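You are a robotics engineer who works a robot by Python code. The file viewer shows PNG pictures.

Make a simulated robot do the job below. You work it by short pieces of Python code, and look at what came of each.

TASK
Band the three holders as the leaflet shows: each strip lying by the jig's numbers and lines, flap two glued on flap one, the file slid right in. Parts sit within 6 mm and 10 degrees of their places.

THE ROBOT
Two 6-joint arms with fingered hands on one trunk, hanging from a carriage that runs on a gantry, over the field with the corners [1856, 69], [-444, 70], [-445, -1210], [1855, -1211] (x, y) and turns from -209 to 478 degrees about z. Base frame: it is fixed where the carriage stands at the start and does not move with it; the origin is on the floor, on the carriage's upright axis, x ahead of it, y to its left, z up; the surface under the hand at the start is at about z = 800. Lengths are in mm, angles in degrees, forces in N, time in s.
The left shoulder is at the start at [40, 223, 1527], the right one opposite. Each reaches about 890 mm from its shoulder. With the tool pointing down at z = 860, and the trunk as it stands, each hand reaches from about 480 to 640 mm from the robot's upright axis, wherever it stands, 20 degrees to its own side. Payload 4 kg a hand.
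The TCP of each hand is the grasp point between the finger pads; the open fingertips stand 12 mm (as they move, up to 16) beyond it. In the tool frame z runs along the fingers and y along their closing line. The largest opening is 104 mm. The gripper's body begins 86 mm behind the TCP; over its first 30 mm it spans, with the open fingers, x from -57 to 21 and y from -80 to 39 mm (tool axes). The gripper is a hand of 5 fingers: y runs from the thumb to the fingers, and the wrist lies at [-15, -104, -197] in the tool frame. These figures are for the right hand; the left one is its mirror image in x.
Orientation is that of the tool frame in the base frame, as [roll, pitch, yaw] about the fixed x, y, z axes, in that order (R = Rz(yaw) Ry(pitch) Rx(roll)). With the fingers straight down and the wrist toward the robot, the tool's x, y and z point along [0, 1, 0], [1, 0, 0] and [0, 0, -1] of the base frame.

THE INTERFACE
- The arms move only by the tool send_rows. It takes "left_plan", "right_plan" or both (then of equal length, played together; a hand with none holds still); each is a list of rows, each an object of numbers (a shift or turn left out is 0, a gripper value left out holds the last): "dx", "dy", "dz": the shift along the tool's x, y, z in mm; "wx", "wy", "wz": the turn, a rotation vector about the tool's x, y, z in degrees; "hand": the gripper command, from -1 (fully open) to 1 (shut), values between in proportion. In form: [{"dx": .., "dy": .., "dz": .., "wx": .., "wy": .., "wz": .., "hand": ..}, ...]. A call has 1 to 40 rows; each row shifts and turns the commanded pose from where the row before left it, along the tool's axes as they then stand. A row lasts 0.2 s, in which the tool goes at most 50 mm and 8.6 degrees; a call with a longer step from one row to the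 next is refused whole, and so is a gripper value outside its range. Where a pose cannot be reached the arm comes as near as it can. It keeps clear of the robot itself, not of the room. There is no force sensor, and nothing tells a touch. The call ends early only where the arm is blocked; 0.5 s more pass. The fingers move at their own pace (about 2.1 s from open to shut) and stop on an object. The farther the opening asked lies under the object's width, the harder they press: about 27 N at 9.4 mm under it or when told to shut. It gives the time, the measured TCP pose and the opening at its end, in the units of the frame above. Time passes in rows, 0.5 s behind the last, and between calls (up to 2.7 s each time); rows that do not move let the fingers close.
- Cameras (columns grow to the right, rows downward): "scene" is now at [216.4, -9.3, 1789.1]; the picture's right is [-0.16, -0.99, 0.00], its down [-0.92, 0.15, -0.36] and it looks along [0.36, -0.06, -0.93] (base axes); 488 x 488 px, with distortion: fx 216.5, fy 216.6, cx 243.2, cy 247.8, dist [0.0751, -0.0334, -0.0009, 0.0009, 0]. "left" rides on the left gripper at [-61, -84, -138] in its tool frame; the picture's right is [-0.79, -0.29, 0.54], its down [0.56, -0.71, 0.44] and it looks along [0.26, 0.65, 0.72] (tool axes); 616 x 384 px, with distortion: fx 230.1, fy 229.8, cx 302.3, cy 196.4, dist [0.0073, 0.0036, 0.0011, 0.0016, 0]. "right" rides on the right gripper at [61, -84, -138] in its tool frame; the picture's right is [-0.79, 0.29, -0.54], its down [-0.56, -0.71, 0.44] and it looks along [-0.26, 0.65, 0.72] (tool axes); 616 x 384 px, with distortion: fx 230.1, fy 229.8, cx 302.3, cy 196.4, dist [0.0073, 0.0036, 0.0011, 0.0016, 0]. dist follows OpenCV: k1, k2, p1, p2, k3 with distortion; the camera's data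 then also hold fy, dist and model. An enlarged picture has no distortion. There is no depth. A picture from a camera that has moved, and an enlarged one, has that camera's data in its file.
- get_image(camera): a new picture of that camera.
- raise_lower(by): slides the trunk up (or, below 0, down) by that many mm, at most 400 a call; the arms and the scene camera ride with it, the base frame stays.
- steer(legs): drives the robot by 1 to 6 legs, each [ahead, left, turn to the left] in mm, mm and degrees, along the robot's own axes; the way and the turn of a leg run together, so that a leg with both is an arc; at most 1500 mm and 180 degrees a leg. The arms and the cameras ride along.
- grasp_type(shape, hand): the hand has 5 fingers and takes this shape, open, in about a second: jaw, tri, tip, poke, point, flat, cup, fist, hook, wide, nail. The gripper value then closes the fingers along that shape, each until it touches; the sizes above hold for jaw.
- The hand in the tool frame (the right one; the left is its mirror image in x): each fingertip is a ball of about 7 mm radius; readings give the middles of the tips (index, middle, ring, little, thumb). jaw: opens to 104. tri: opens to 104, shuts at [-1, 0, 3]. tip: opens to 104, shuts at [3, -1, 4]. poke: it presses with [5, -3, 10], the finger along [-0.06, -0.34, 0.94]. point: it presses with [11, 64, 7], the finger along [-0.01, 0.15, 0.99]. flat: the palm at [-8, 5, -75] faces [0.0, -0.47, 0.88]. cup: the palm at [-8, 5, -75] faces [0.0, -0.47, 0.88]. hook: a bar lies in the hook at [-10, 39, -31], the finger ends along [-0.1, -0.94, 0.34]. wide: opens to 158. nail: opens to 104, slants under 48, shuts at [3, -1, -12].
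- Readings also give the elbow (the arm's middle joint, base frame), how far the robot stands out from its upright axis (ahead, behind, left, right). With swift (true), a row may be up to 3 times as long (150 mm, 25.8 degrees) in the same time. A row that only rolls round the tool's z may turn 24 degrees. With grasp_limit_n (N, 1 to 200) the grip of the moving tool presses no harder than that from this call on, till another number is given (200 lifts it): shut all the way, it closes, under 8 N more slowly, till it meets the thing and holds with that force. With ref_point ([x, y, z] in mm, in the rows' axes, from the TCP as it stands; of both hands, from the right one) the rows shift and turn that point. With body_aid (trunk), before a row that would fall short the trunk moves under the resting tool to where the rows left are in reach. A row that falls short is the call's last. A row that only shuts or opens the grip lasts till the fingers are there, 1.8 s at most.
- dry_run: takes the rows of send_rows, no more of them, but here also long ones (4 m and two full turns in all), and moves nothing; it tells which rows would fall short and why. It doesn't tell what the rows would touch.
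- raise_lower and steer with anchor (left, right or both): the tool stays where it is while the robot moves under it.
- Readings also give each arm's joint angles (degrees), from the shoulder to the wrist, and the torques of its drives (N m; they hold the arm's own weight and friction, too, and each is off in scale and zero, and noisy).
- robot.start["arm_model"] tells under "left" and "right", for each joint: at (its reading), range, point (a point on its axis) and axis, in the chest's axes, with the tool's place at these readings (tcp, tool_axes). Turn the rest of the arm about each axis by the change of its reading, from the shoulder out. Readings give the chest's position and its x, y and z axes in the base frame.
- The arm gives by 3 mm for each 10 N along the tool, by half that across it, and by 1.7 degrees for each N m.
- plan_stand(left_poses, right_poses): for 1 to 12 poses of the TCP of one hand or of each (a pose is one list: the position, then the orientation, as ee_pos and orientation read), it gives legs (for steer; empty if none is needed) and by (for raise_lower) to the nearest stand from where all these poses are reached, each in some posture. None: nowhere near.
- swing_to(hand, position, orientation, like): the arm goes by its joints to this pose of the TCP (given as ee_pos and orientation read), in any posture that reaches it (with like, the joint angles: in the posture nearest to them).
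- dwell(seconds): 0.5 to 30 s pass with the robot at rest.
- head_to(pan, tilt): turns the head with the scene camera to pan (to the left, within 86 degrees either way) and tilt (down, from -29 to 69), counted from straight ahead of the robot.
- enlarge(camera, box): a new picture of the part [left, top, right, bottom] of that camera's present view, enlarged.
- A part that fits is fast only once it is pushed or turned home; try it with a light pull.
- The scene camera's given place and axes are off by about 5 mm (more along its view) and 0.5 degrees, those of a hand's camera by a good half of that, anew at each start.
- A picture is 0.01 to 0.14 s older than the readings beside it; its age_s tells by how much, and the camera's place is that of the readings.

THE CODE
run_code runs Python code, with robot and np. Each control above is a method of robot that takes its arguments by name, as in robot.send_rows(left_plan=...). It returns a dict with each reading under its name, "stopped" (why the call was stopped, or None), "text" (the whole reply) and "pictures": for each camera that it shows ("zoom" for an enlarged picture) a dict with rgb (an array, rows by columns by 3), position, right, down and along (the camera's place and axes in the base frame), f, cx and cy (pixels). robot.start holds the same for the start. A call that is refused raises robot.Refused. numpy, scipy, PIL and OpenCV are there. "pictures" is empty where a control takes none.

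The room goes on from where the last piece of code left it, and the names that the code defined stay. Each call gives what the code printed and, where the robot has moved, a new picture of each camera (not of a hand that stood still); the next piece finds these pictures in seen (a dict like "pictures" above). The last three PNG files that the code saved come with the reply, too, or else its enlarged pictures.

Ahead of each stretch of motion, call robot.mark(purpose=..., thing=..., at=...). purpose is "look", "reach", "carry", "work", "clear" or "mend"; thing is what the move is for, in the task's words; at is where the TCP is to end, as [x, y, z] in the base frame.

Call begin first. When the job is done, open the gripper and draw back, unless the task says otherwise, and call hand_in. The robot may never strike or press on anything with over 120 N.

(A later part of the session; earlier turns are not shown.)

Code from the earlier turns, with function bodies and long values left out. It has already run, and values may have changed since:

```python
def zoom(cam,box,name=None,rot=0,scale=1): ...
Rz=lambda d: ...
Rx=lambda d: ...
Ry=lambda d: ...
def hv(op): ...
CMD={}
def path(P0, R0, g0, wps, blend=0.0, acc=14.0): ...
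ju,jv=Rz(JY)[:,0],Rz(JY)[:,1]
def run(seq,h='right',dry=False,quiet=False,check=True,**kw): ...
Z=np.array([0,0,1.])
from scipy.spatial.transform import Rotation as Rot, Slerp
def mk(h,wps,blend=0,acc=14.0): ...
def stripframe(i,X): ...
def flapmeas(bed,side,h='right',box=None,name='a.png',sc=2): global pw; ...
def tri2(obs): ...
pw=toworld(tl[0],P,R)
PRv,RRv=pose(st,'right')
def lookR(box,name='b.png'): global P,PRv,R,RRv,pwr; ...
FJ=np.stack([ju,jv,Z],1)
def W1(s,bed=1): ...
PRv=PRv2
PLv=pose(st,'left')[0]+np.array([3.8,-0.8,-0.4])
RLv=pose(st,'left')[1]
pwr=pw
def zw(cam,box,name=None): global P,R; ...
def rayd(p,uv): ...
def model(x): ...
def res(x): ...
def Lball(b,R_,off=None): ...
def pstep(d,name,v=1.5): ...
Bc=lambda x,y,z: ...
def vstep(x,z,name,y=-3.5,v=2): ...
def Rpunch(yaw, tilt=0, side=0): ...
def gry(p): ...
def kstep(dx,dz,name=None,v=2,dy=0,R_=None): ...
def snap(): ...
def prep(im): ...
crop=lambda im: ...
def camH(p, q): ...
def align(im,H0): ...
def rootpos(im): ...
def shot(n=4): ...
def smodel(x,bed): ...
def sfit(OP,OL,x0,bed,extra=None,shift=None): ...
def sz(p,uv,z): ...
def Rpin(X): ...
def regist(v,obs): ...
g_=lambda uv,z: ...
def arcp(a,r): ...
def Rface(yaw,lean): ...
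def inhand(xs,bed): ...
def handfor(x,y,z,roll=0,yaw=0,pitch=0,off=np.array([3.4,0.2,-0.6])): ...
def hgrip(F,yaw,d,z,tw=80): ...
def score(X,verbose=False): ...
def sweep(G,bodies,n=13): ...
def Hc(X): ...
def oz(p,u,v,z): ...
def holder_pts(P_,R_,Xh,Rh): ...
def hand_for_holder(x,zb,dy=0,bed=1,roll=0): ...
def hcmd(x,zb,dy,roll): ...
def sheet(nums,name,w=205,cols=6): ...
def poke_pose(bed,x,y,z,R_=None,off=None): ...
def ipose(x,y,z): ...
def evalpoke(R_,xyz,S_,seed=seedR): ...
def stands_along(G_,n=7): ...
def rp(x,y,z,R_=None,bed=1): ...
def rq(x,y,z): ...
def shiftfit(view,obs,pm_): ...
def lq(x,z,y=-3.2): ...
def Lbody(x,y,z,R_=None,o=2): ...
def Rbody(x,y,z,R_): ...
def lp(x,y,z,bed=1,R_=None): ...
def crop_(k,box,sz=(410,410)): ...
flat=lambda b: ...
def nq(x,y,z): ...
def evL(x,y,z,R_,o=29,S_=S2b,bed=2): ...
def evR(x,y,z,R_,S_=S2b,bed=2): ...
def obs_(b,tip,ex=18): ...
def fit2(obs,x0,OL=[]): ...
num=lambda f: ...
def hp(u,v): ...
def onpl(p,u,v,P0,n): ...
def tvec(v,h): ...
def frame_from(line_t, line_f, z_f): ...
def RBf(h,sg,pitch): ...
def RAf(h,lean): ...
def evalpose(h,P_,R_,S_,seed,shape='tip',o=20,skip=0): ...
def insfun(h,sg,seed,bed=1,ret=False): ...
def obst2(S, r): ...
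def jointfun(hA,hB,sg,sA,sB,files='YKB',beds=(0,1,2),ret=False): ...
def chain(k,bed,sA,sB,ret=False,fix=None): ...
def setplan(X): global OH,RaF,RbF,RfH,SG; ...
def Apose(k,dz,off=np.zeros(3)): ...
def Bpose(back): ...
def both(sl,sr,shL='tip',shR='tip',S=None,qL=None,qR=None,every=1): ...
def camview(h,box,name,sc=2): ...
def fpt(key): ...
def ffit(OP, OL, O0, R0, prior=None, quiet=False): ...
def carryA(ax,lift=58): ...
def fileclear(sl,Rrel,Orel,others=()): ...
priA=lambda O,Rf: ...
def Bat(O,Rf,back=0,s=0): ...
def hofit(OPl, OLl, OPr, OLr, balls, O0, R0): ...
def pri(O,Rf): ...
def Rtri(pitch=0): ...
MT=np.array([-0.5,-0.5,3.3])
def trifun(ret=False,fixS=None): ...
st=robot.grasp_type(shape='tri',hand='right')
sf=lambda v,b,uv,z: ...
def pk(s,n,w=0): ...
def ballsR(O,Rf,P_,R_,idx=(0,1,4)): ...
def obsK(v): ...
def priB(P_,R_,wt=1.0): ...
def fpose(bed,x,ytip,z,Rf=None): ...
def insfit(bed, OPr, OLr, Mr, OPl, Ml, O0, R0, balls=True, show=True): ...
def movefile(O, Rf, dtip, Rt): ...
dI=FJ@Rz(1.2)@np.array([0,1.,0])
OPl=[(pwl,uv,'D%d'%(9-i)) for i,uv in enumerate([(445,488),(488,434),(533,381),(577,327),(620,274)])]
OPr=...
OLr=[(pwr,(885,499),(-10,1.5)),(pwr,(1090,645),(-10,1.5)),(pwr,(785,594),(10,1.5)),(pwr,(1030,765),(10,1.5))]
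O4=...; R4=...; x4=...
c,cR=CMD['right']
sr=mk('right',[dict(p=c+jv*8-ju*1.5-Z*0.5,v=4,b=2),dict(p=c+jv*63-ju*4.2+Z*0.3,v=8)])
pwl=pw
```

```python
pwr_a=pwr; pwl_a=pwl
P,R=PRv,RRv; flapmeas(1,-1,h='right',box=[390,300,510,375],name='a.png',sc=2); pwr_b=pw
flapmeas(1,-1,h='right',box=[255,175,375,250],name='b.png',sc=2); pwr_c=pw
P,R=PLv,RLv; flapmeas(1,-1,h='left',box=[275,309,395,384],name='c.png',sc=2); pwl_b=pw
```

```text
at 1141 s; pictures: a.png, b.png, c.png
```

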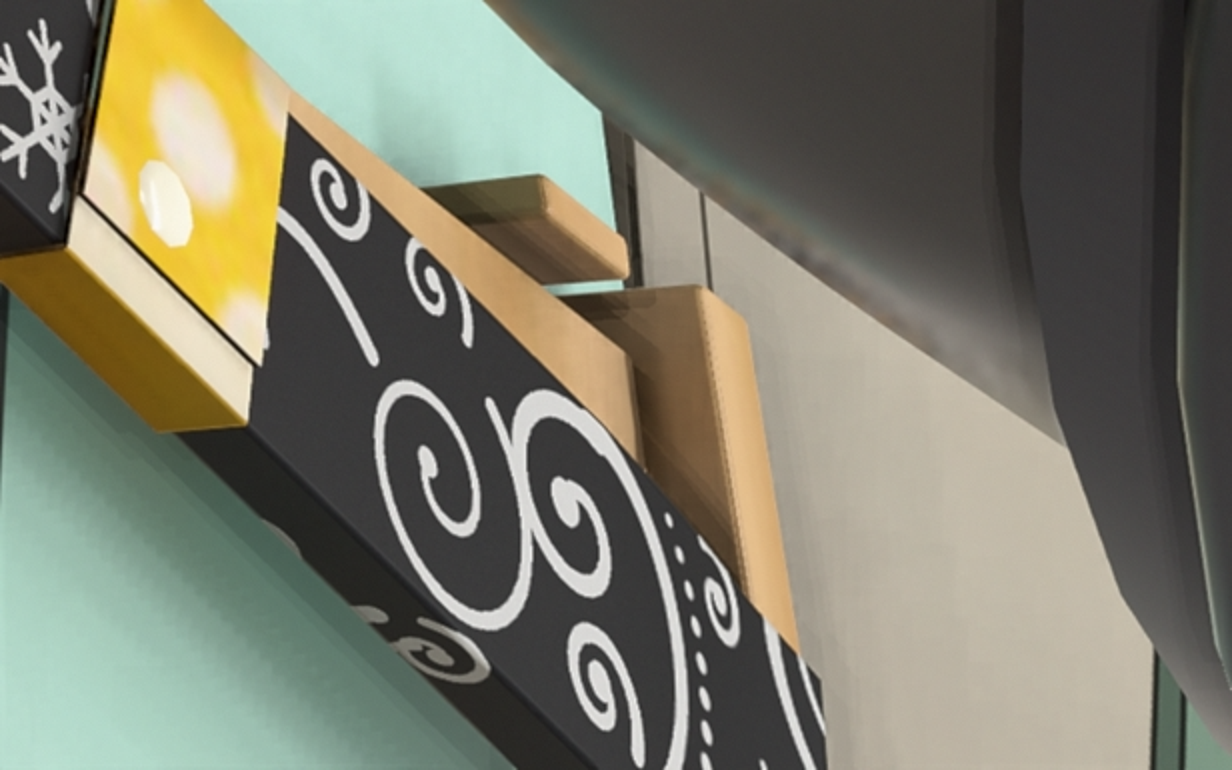

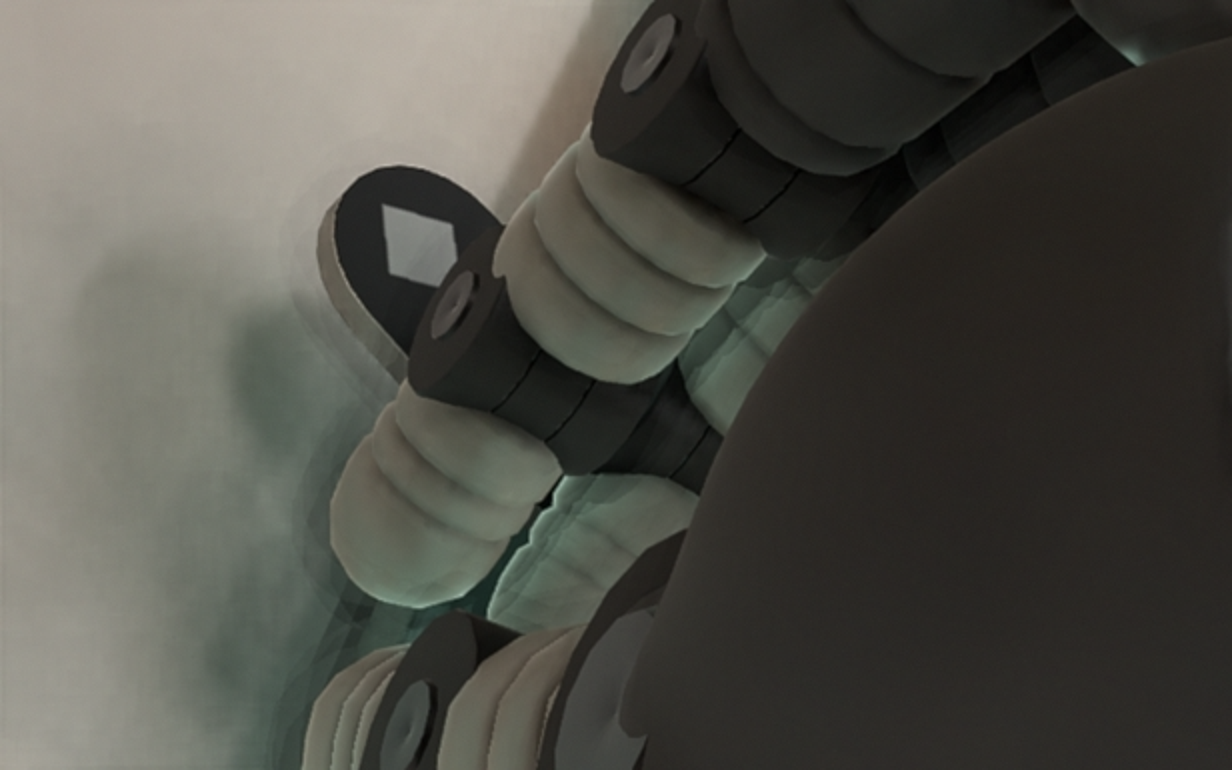

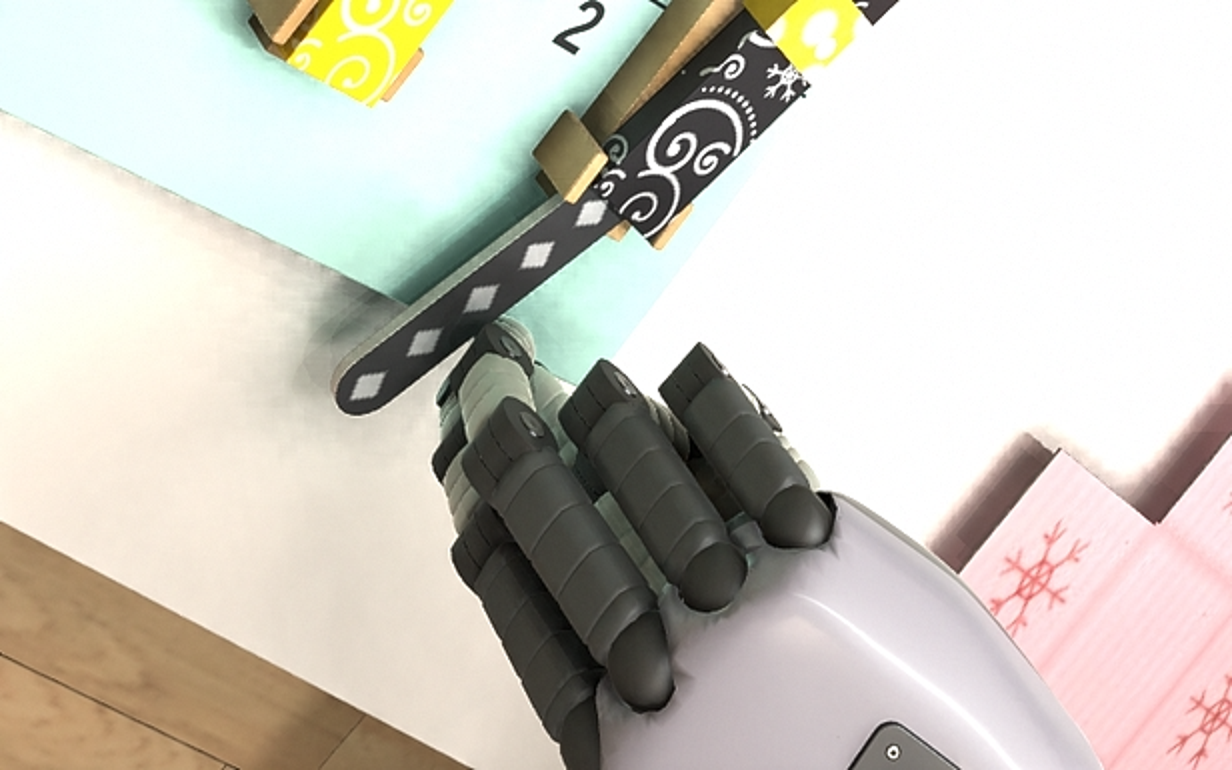

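```python
sh=np.array([0.3,-0.9,0.6])
def shifted(v,s): q=dict(v); q['position']=np.array(v['position'])+s; return q
def T3(l,r,nm,vl=None,vr=None):
    X,e=tri2([(vl or pwl_a,l[0]/2,l[1]/2),(vr or pwr_a,r[0]/2,r[1]/2)]); print(nm,stripframe(2,X).round(1),e); return X
T3((497,640),(457,343),'mouth tr'); T3((654,470),(693,581),'band front right top'); T3((712,418),(787,669),'band rear right top'); T3((620,428),(725,423),'band front left top')
T3((632,474),(685,515),'snowflake'); T3((668,437),(744,558),'dot')
for nm,uv,z in [('rear left',(887,142),831),('rear right',(930,198),831),('mouth tl',(443,590),831),('band lf foot',(588,398),825),('band lr foot',(645,345),825),('stop r front',(890,143),832.5),('stop l front',(808,88),832.5)]: print(nm,sf(pwl_a,2,uv,z))
OPl=[(pwl_b,uv,'D%d'%(9-i)) for i,uv in enumerate([(367,387),(423,342),(480,298),(536,255),(591,212)])]
O5,R5=ffit(OPl+[(pwr_c,(383,204),'D9b'),(pwr_c,(453,224),'D9l'),(pwr_c,(389,274),'D9r')],[(pwr_c,(395,342),(10,1.5))],W1([-28,-125,820],2),FJ@Rz(-20))
print('tail',stripframe(2,O5+R5@[0,-15,0]).round(1),'tip',stripframe(2,O5+R5@[0,135,0]).round(1),np.degrees(Rot.from_matrix(FJ.T@R5).as_rotvec()).round(1),ballsR(O5,R5,PRv,RRv))
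```

```text
mouth tr [ 13.  -58.2 830. ] [0.11, 0.11]
band front right top [ 22.   -2.7 829.7] [0.23, 0.23]
band rear right top [ 25.9  16.7 831.6] [0.89, 0.89]
band front left top [ -5.7   1.3 833.5] [1.23, 1.23]
snowflake [ 13.6  -6.4 831.1] [0.15, 0.15]
dot [ 14.2   6.4 832.4] [0.03, 0.03]
rear left [14.2, 97.7]
rear right [42.1, 93.9]
mouth tl [-16.5, -53.7]
band lf foot [-9.2, 1.9]
band lr foot [-4.2, 20.4]
stop r front [13.2, 98.0]
stop l front [-24.9, 95.2]
dO (file frame) [ 0.3  8.4 -0.1] drot (w,a,n) [4.9 0.7 3.7] rms 0.10 max 0.38
tail [ -29.  -131.6  818.6] tip [ 12.9  11.9 831.4] [  5.   -0.1 -16.3] [[24.4  9.3  4.3]
 [18.4 24.3  2.5]
 [39.  20.7  2.8]]
at 1141 s; pictures: none, as the robot has not moved
```

```python
T3((887,142),(821,680),'rear left corner',vr=pwr_b)
T3((797,268),(566,505),'swirl',vr=pwr_b)
P,R=PRv,RRv; flapmeas(1,-1,h='right',box=[420,334,500,384],name='a.png',sc=2); pwr_d=pw
P,R=PLv,RLv; flapmeas(1,-1,h='left',box=[350,268,398,298],name='c.png',sc=2); pwl_d=pw
vs=zoom('scene',[425,400,488,488],'b.png',scale=2)
```

```text
rear left corner [ 12.2  97.8 832.6] [0.16, 0.16]
swirl [ 14.1  59.2 832.7] [0.3, 0.3]
at 1141 s; pictures: a.png, c.png, b.png
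```

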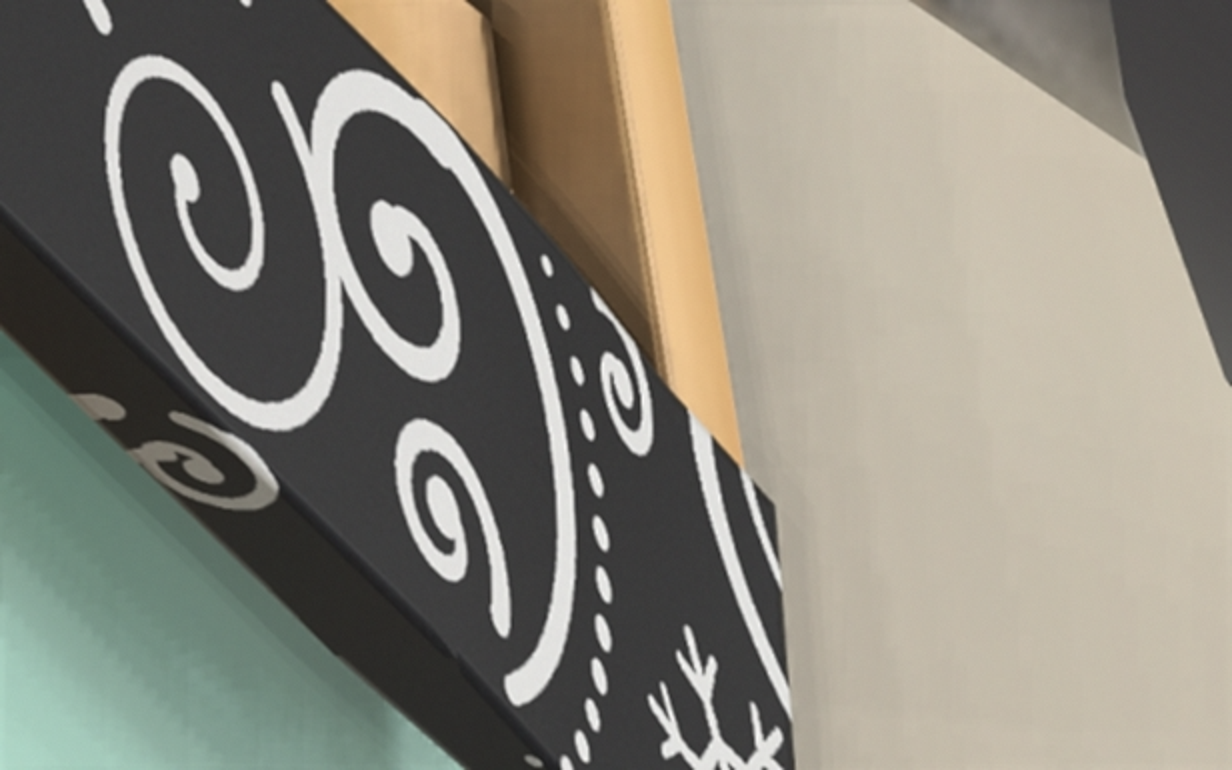

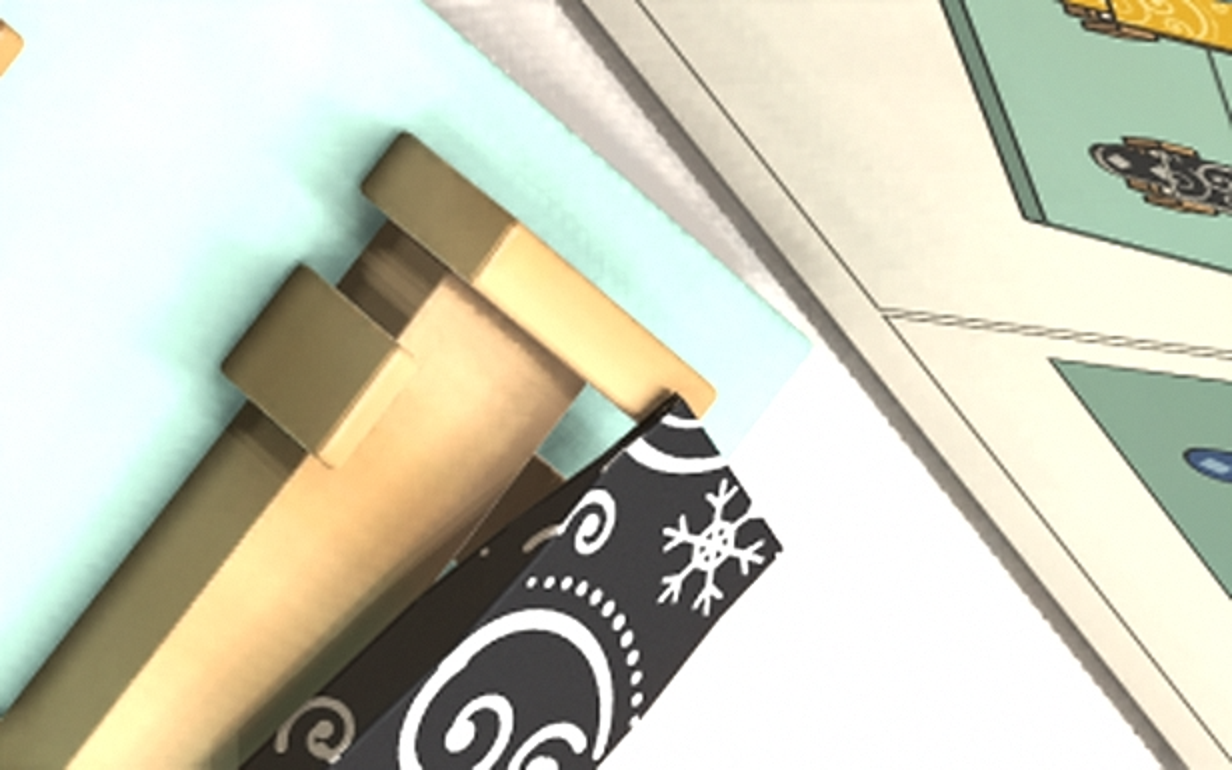

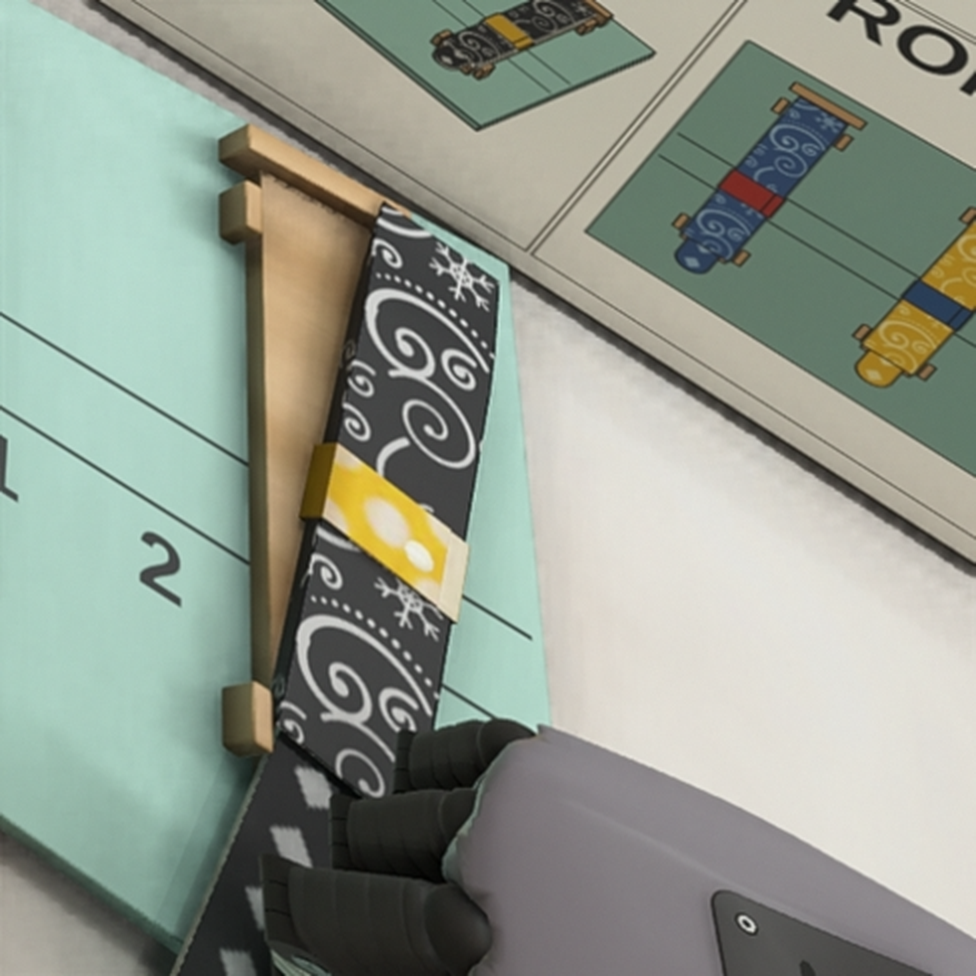

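```python
Rh_=FJ@Rz(-10.6)@Rx(2.0)@Ry(2.0); Oh_=W1([-1.5,-55.5,826.7],2)    # holder frame: mouth centre
offR=np.array([1.5,0.3,-1.0])
Rg=Rh_@Rtri()
def hk(s,n,w=0): return Oh_+Rh_@[w,s,n]-Rg@MT-offR
c,cR=CMD['right']
sr=mk('right',[dict(p=c+ju*4+Z*22,v=10,b=8),dict(p=hk(20,28),R=Rg,g=hv(40),v=20,w=4,b=10),dict(p=hk(35,19),v=10)])
print(len(sr)); A,B=both([],sr,'tip','tri',every=3)
robot.mark(purpose='mend',thing='black holder: lay it back on its bed',at=hk(35,1).round(1).tolist())
run(sr,'right',quiet=True)
lookR([220,190,460,340],'a.png')
P,R=PLv,RLv; flapmeas(1,-1,h='left',box=[290,285,410,360],name='c.png',sc=2); pwl=pw
print(ballsR(Oh_,Rh_,PRv,RRv))
```

```text
9
0 cl 445.1 q 12 24 [ 58. -13.  58.  31. -96.  85.] [  0.  50.  96.  89. -84. -77.] ob 126.0 13.0
3 cl 437.9 q 12 25 [ 58. -13.  58.  31. -96.  85.] [  3.  50.  96.  87. -83. -72.] ob 126.0 14.0
6 cl 422.8 q 12 26 [ 58. -13.  58.  31. -96.  85.] [ 10.  44.  92.  79. -82. -65.] ob 126.0 15.0
8 cl 422.5 q 12 24 [ 58. -13.  58.  31. -96.  85.] [ 14.  41.  86.  76. -84. -67.] ob 126.0 9.0
vis [478.19  33.81 851.45] [177.87   2.02 -95.28] n 4 rms 0.07 read [475.35  35.11 852.33] vis-cmd [1.52 0.43 0.26]
[[-27.6  26.3  20. ]
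 [-27.8  45.1  19.7]
 [ 27.8  34.3  20.5]]
at 1143 s; pictures: scene, right, a.png, c.png
```

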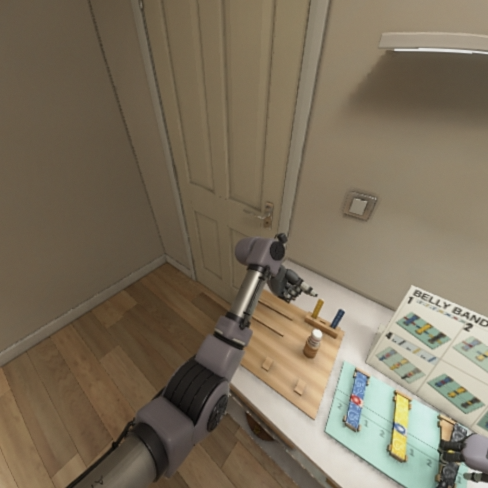

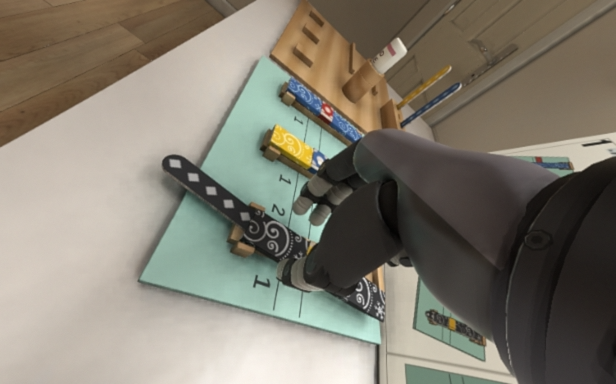

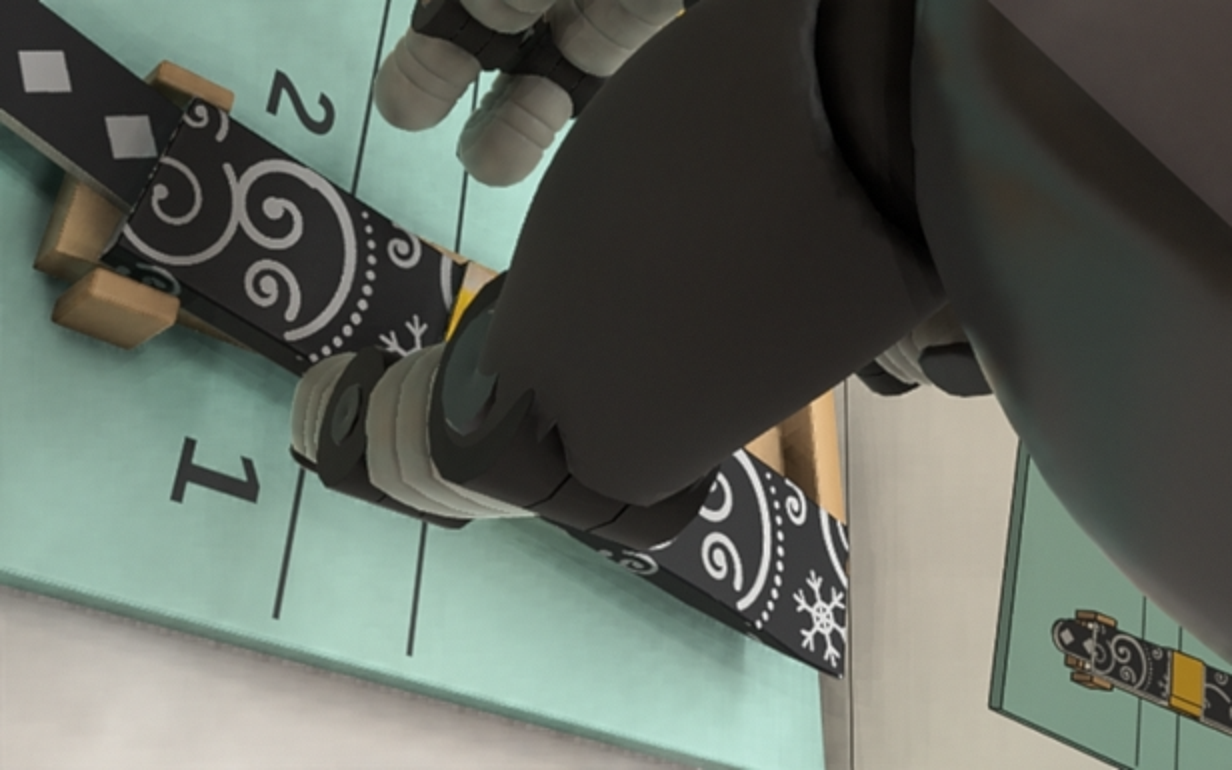

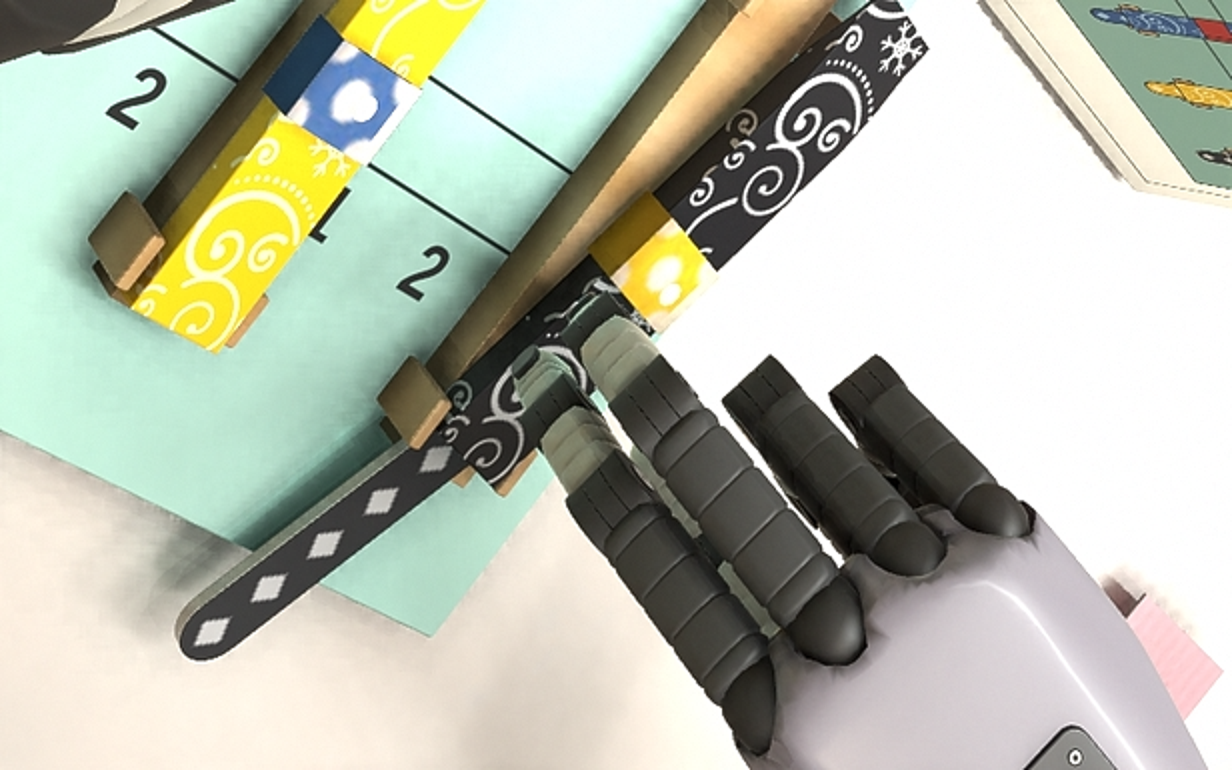

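```python
a=T3((497,640),(120,237),'mouth tr',vr=pwr); b=T3((887,142),(848,524),'rear left',vr=pwr); c_=T3((930,198),(840,677),'rear right',vr=pwr); d=T3((443,590),(196,96),'mouth tl',vr=pwr)
T3((523,537),(283,216),'swirl front',vr=pwr)
print(sf(pwr,2,(196,96),830.5),sf(pwr,2,(120,237),830),sf(pwr,2,(103,259),823),sf(pwr,2,(460,265),832.3),sf(pwr,2,(300,352),830.5))
```

```text
mouth tr [ 12.3 -58.5 830.3] [0.31, 0.31]
rear left [ 11.7  98.  833.2] [0.45, 0.45]
rear right [ 39.9  93.8 832.3] [0.19, 0.19]
mouth tl [-15.5 -53.9 830.3] [0.11, 0.11]
swirl front [ -2.4 -33.7 829.3] [0.05, 0.05]
[-15.3, -53.8] [12.0, -58.7] [13.0, -58.1] [-5.9, -0.2] [18.7, -26.5]
at 1143 s; pictures: none, as the robot has not moved
```

```python
c,cR=CMD['right']; c2=c+Rh_@[0,-2.0,-18.3]
sr=mk('right',[dict(p=c2,g=hv(36),v=6)])+[(c2,cR,hv(32)),(c2,cR,hv(28)),(c2,cR,hv(24)),(c2,cR,hv(24))]
run(sr,'right',quiet=True,grasp_limit_n=3); print(st['right_opening'])
lookR([200,160,440,310],'a.png')
P,R=PLv,RLv; flapmeas(1,-1,h='left',box=[290,285,410,360],name='c.png',sc=2); pwl=pw
print(ballsR(Oh_,Rh_,PRv,RRv))
```

```text
27.6
vis [478.15  31.45 832.7 ] [177.89   2.   -95.21] n 3 rms 0.07 read [475.37  31.08 831.24] vis-cmd [ 2.24 -0.63 -0.14]
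[[-19.5  25.5   0.6]
 [-19.9  41.4   1.2]
 [ 22.6  31.5   2.3]]
at 1147 s; pictures: scene, right, a.png, c.png
```

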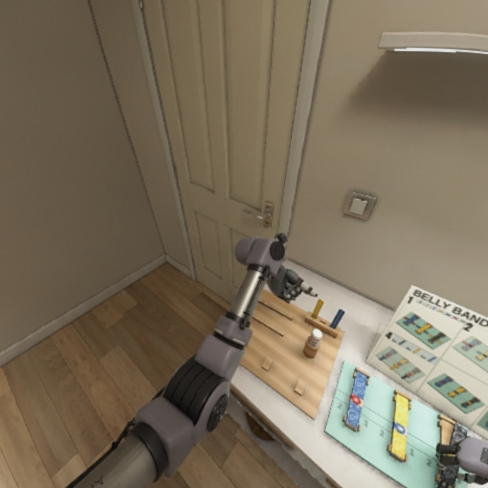

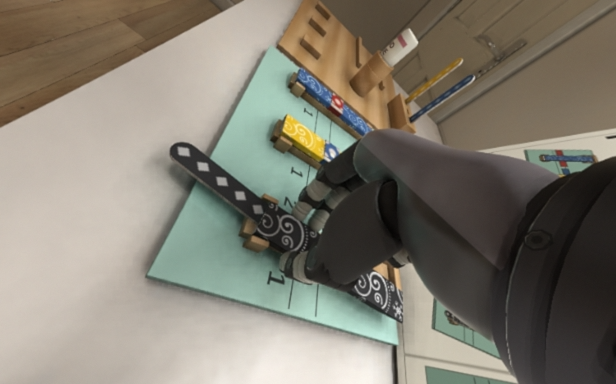

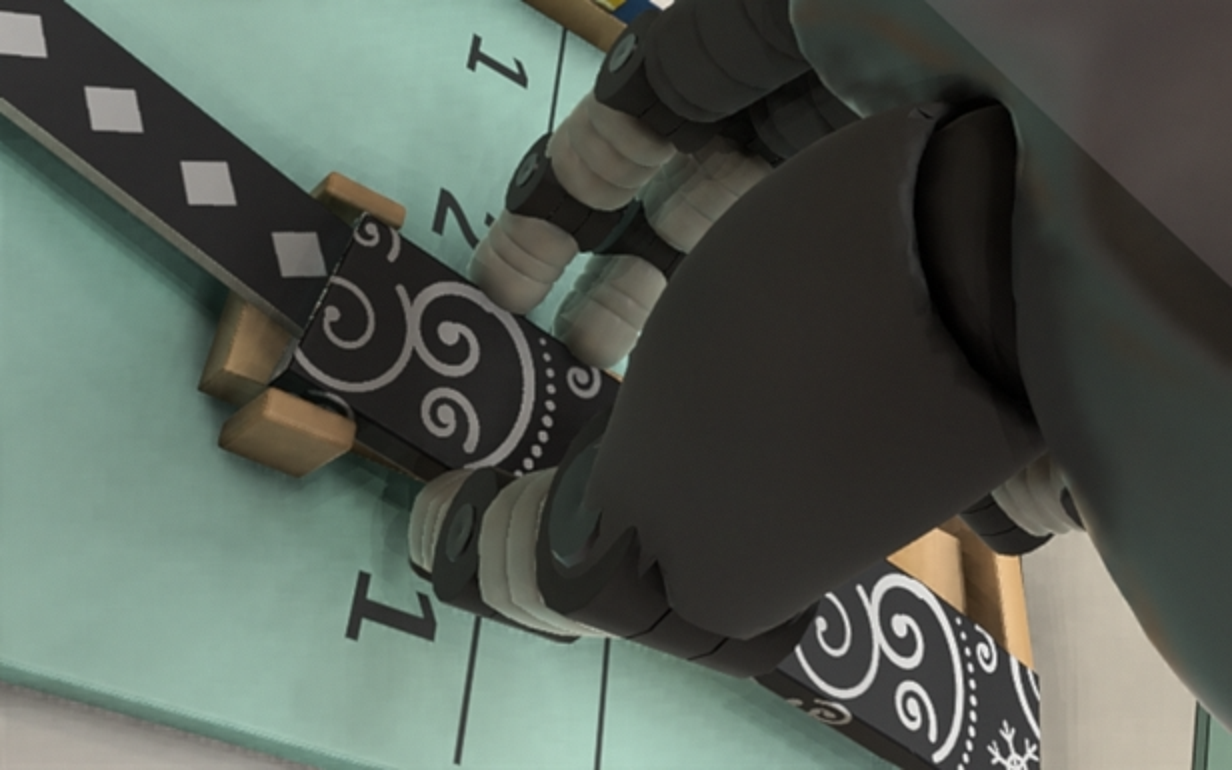

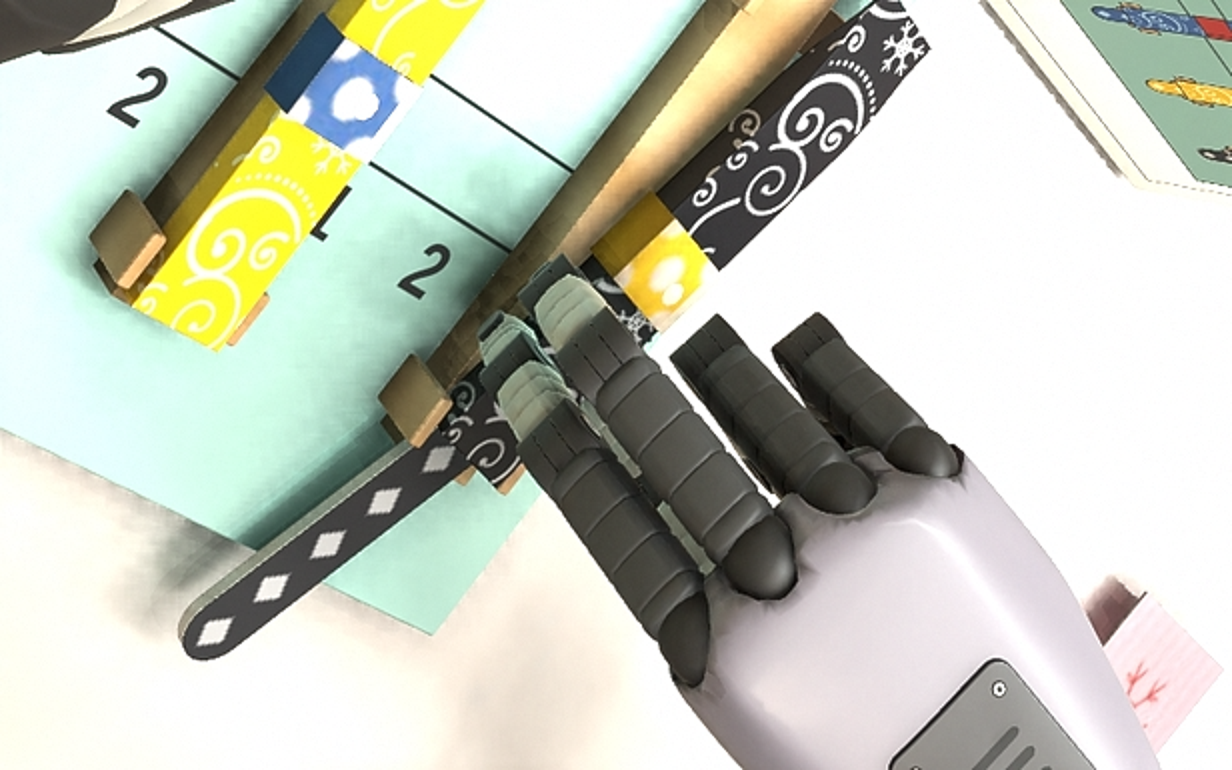

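```python
Oh_=Oh_+FJ@np.array([0.9,-0.7,0]); Rh_=FJ@Rz(-10.3)@Rx(2.0)@Ry(1.5)
RrelH=RRv.T@Rh_; OrelH=RRv.T@(Oh_-PRv); offR=np.array([1.8,0.0,-0.3])
def hpose(x,y,z,Rh,bed=2): R_=Rh@RrelH.T; return W1([x,y,z],bed)-R_@OrelH-offR,R_
c,cR=CMD['right']; Pe,Re=hpose(0,-64.5,833.5,FJ)
sr=mk('right',[dict(p=c+Z*8-jv*1,v=4,b=2),dict(p=Pe+Z*1,R=Re,v=5,w=2.5)]); print(len(sr))
robot.mark(purpose='mend',thing='black holder: lay it back on its bed',at=(Pe-Z*6.5).round(1).tolist())
run(sr,'right',quiet=True); print(st['right_opening'])
lookR([200,160,440,310],'a.png')
P,R=PLv,RLv; flapmeas(1,-1,h='left',box=[280,270,424,360],name='c.png',sc=2); pwl=pw
P,R=PRv,RRv; flapmeas(1,-1,h='right',box=[340,265,460,340],name='b.png',sc=2); pwr_b=pw
```

```text
7
27.4
vis [473.34  22.63 839.34] [179.58   0.23 -85.23] n 2 rms 0.02 read [469.59  24.09 837.78] vis-cmd [ 1.5  -0.7  -0.34]
at 1151 s; pictures: scene, right, a.png, c.png, b.png
```

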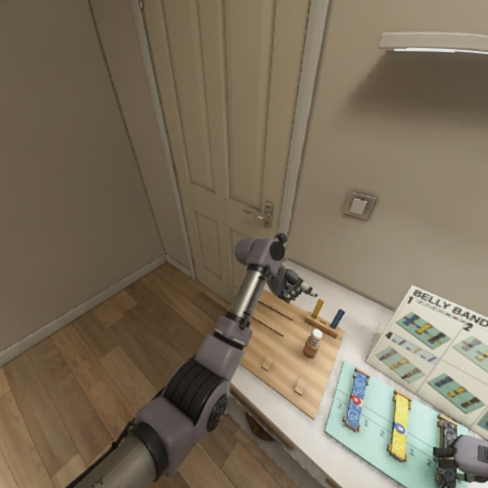

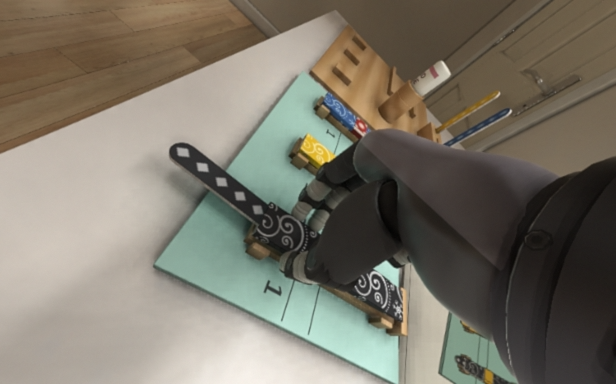

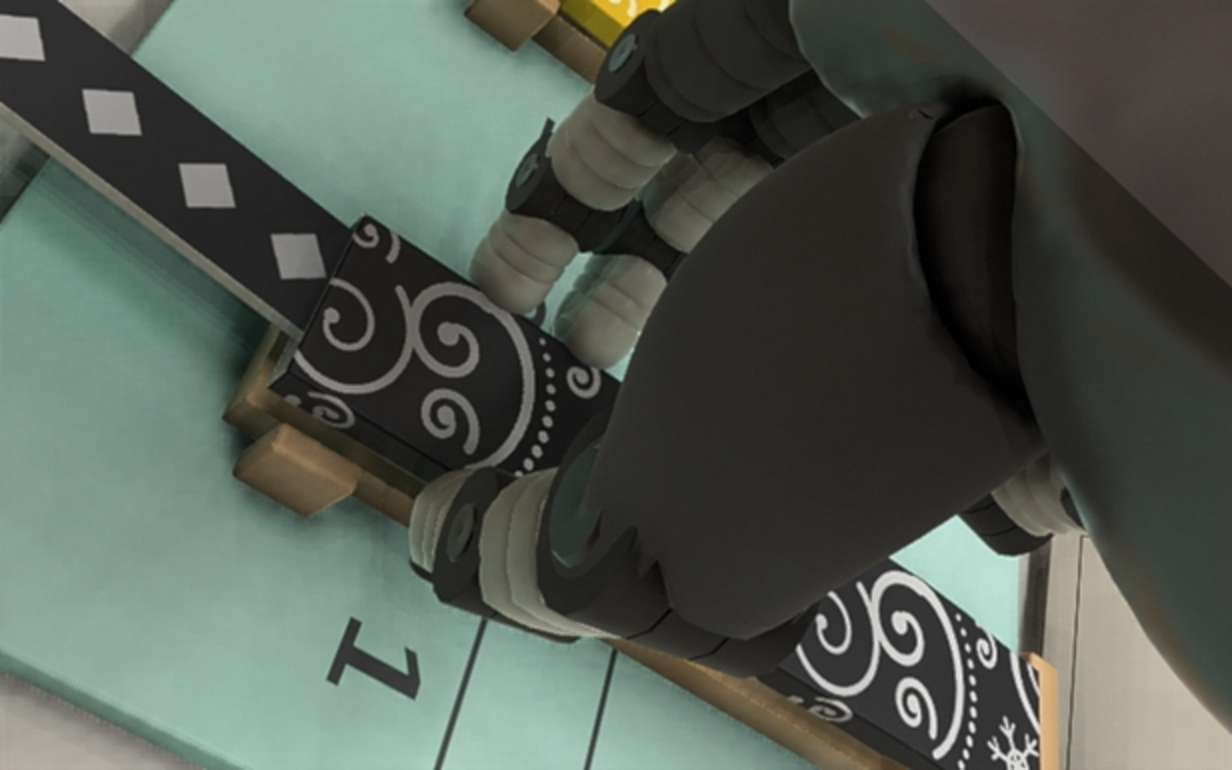

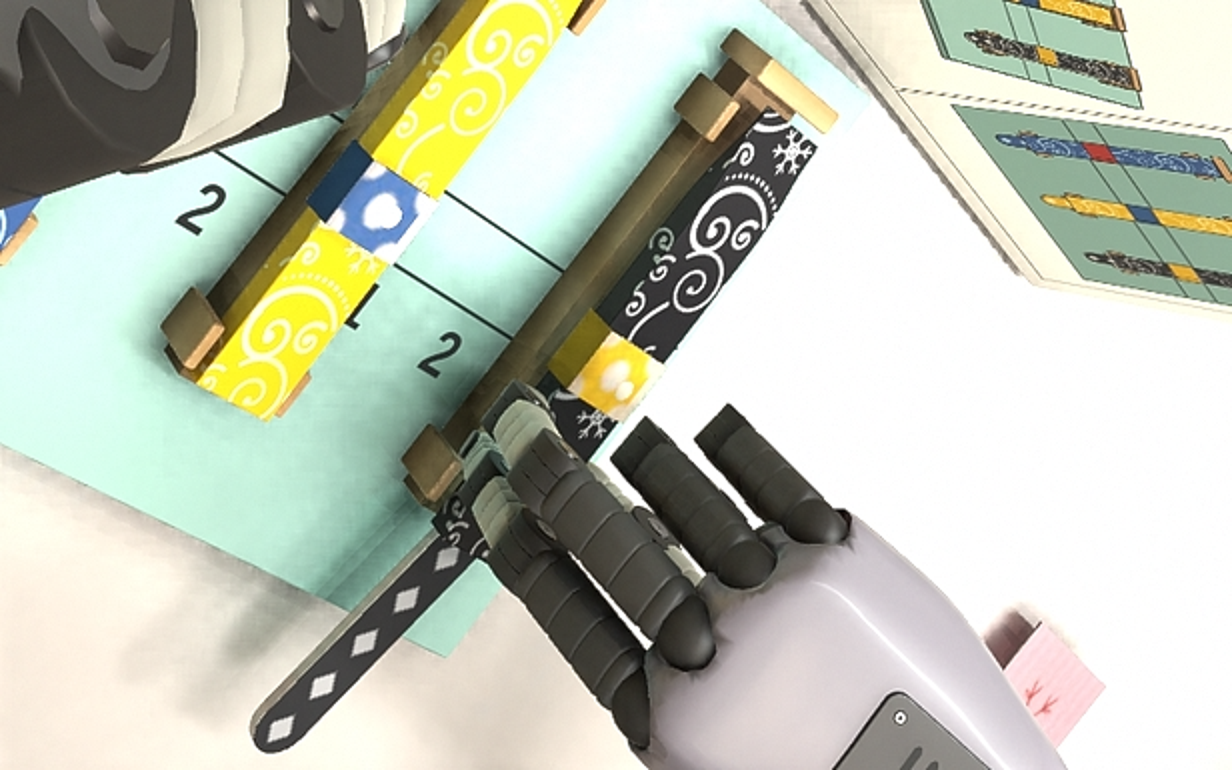

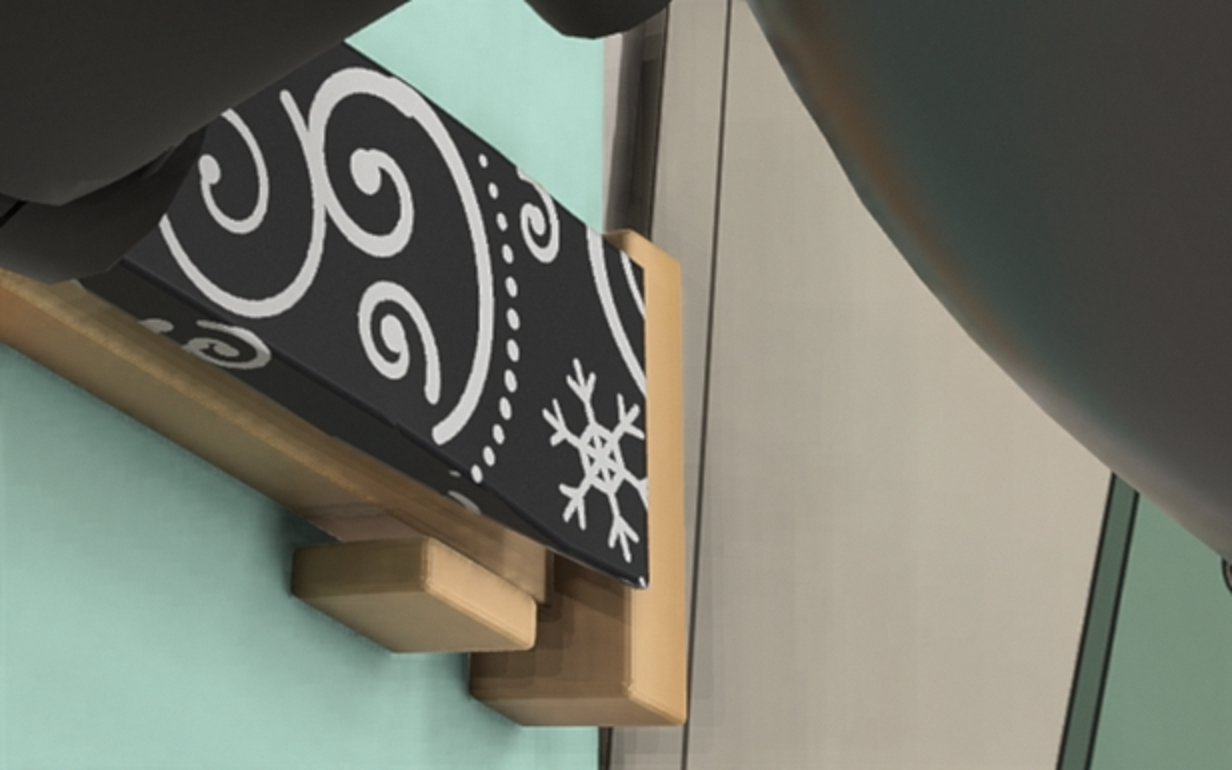

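```python
T3((770,108),(644,269),'rear left',vl=pwl,vr=pwr_b); T3((818,146),(648,586),'rear right',vl=pwl,vr=pwr_b); T3((792,153),(601,458),'snow',vl=pwl,vr=pwr_b)
T3((450,541),(364,216),'mouth tl',vl=pwl,vr=pwr); T3((448,558),(299,256),'D5',vl=pwl,vr=pwr); T3((406,599),(206,185),'D6',vl=pwl,vr=pwr); T3((364,642),(112,112),'D7',vl=pwl,vr=pwr)
T3((811,122),(630,700),'stop front right top',vl=pwl,vr=pwr_b)
print(sf(pwr_b,2,(625,690),832.5),sf(pwr_b,2,(425,590),828),sf(pwr_b,2,(430,538),828),sf(pwr,2,(286,424),828),sf(pwr,2,(364,216),837),sf(pwr,2,(288,368),836.5))
print('kin',stripframe(2,PRv+RRv@OrelH).round(1),stripframe(2,PRv+RRv@(OrelH+RrelH@[0,155,0])).round(1))
```

```text
rear left [-14.7  89.6 834.8] [0.3, 0.3]
rear right [ 13.3  90.  835. ] [0.12, 0.12]
snow [  5.2  83.5 835.3] [0.18, 0.18]
mouth tl [-14.  -64.5 837.2] [0.64, 0.64]
D5 [ -4.5 -70.2 833.3] [0.09, 0.09]
D6 [ -6.8 -86.7 832.2] [0.23, 0.23]
D7 [  -9.  -103.2  831.5] [0.17, 0.17]
stop front right top [ 18.8  95.6 826.5] [2.23, 2.23]
[21.4, 90.5] [20.7, 71.1] [16.4, 71.4] [16.7, -59.7] [-14.4, -65.1] [13.7, -64.9]
kin [ -0.5 -65.2 834.3] [  0.3  89.8 834.9]
at 1151 s; pictures: none, as the robot has not moved
```

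```python
c,cR=CMD['right']; c2=c+FJ@np.array([0.5,0.6,-7.2])
Rf6=FJ@Rz(-7.7)@Rx(3.0); O6=W1([-4.0,-69.6,824.7],2)-Rf6@np.array([0,60,0])
Rg=Rf6@Rtri(); offR=np.array([1.5,0.8,-1.5])
def fk6(s,n,w=0): return O6+Rf6@[w,s,n]-Rg@MT-offR
sr=mk('right',[dict(p=c2,v=2.5)])+[(c2,cR,hv(24)),(c2,cR,hv(37))]
sr+=path(c2,cR,hv(37),[dict(p=c2+Z*17,v=8,b=7),dict(p=fk6(14,24),R=Rg,g=hv(28),v=22,w=4,b=9),dict(p=fk6(3,10),v=9)])
print(len(sr)); A,B=both([],sr,'tip','tri',every=30)
run(sr,'right',quiet=True); print(st['right_opening'])
lookR([250,190,450,315],'a.png')
P,R=PLv,RLv; flapmeas(1,-1,h='left',box=[270,284,430,384],name='c.png',sc=2); pwl=pw
```

```text
14
0 cl 411.2 q 12 14 [ 58. -13.  58.  31. -96.  85.] [ 18.  37.  81.  73. -94. -77.] ob 126.0 -6.0
13 cl 437.7 q 12 25 [ 58. -13.  58.  31. -96.  85.] [-11.  53. 110.  81. -67. -60.] ob 126.0 13.0
29.8
vis [470.91 -73.97 833.42] [179.97   3.03 -92.18] n 1 rms 0.00 read [469.08 -74.45 833.46] vis-cmd [ 1.51 -0.98 -3.05]
at 1157 s; pictures: scene, right, a.png, c.png
```

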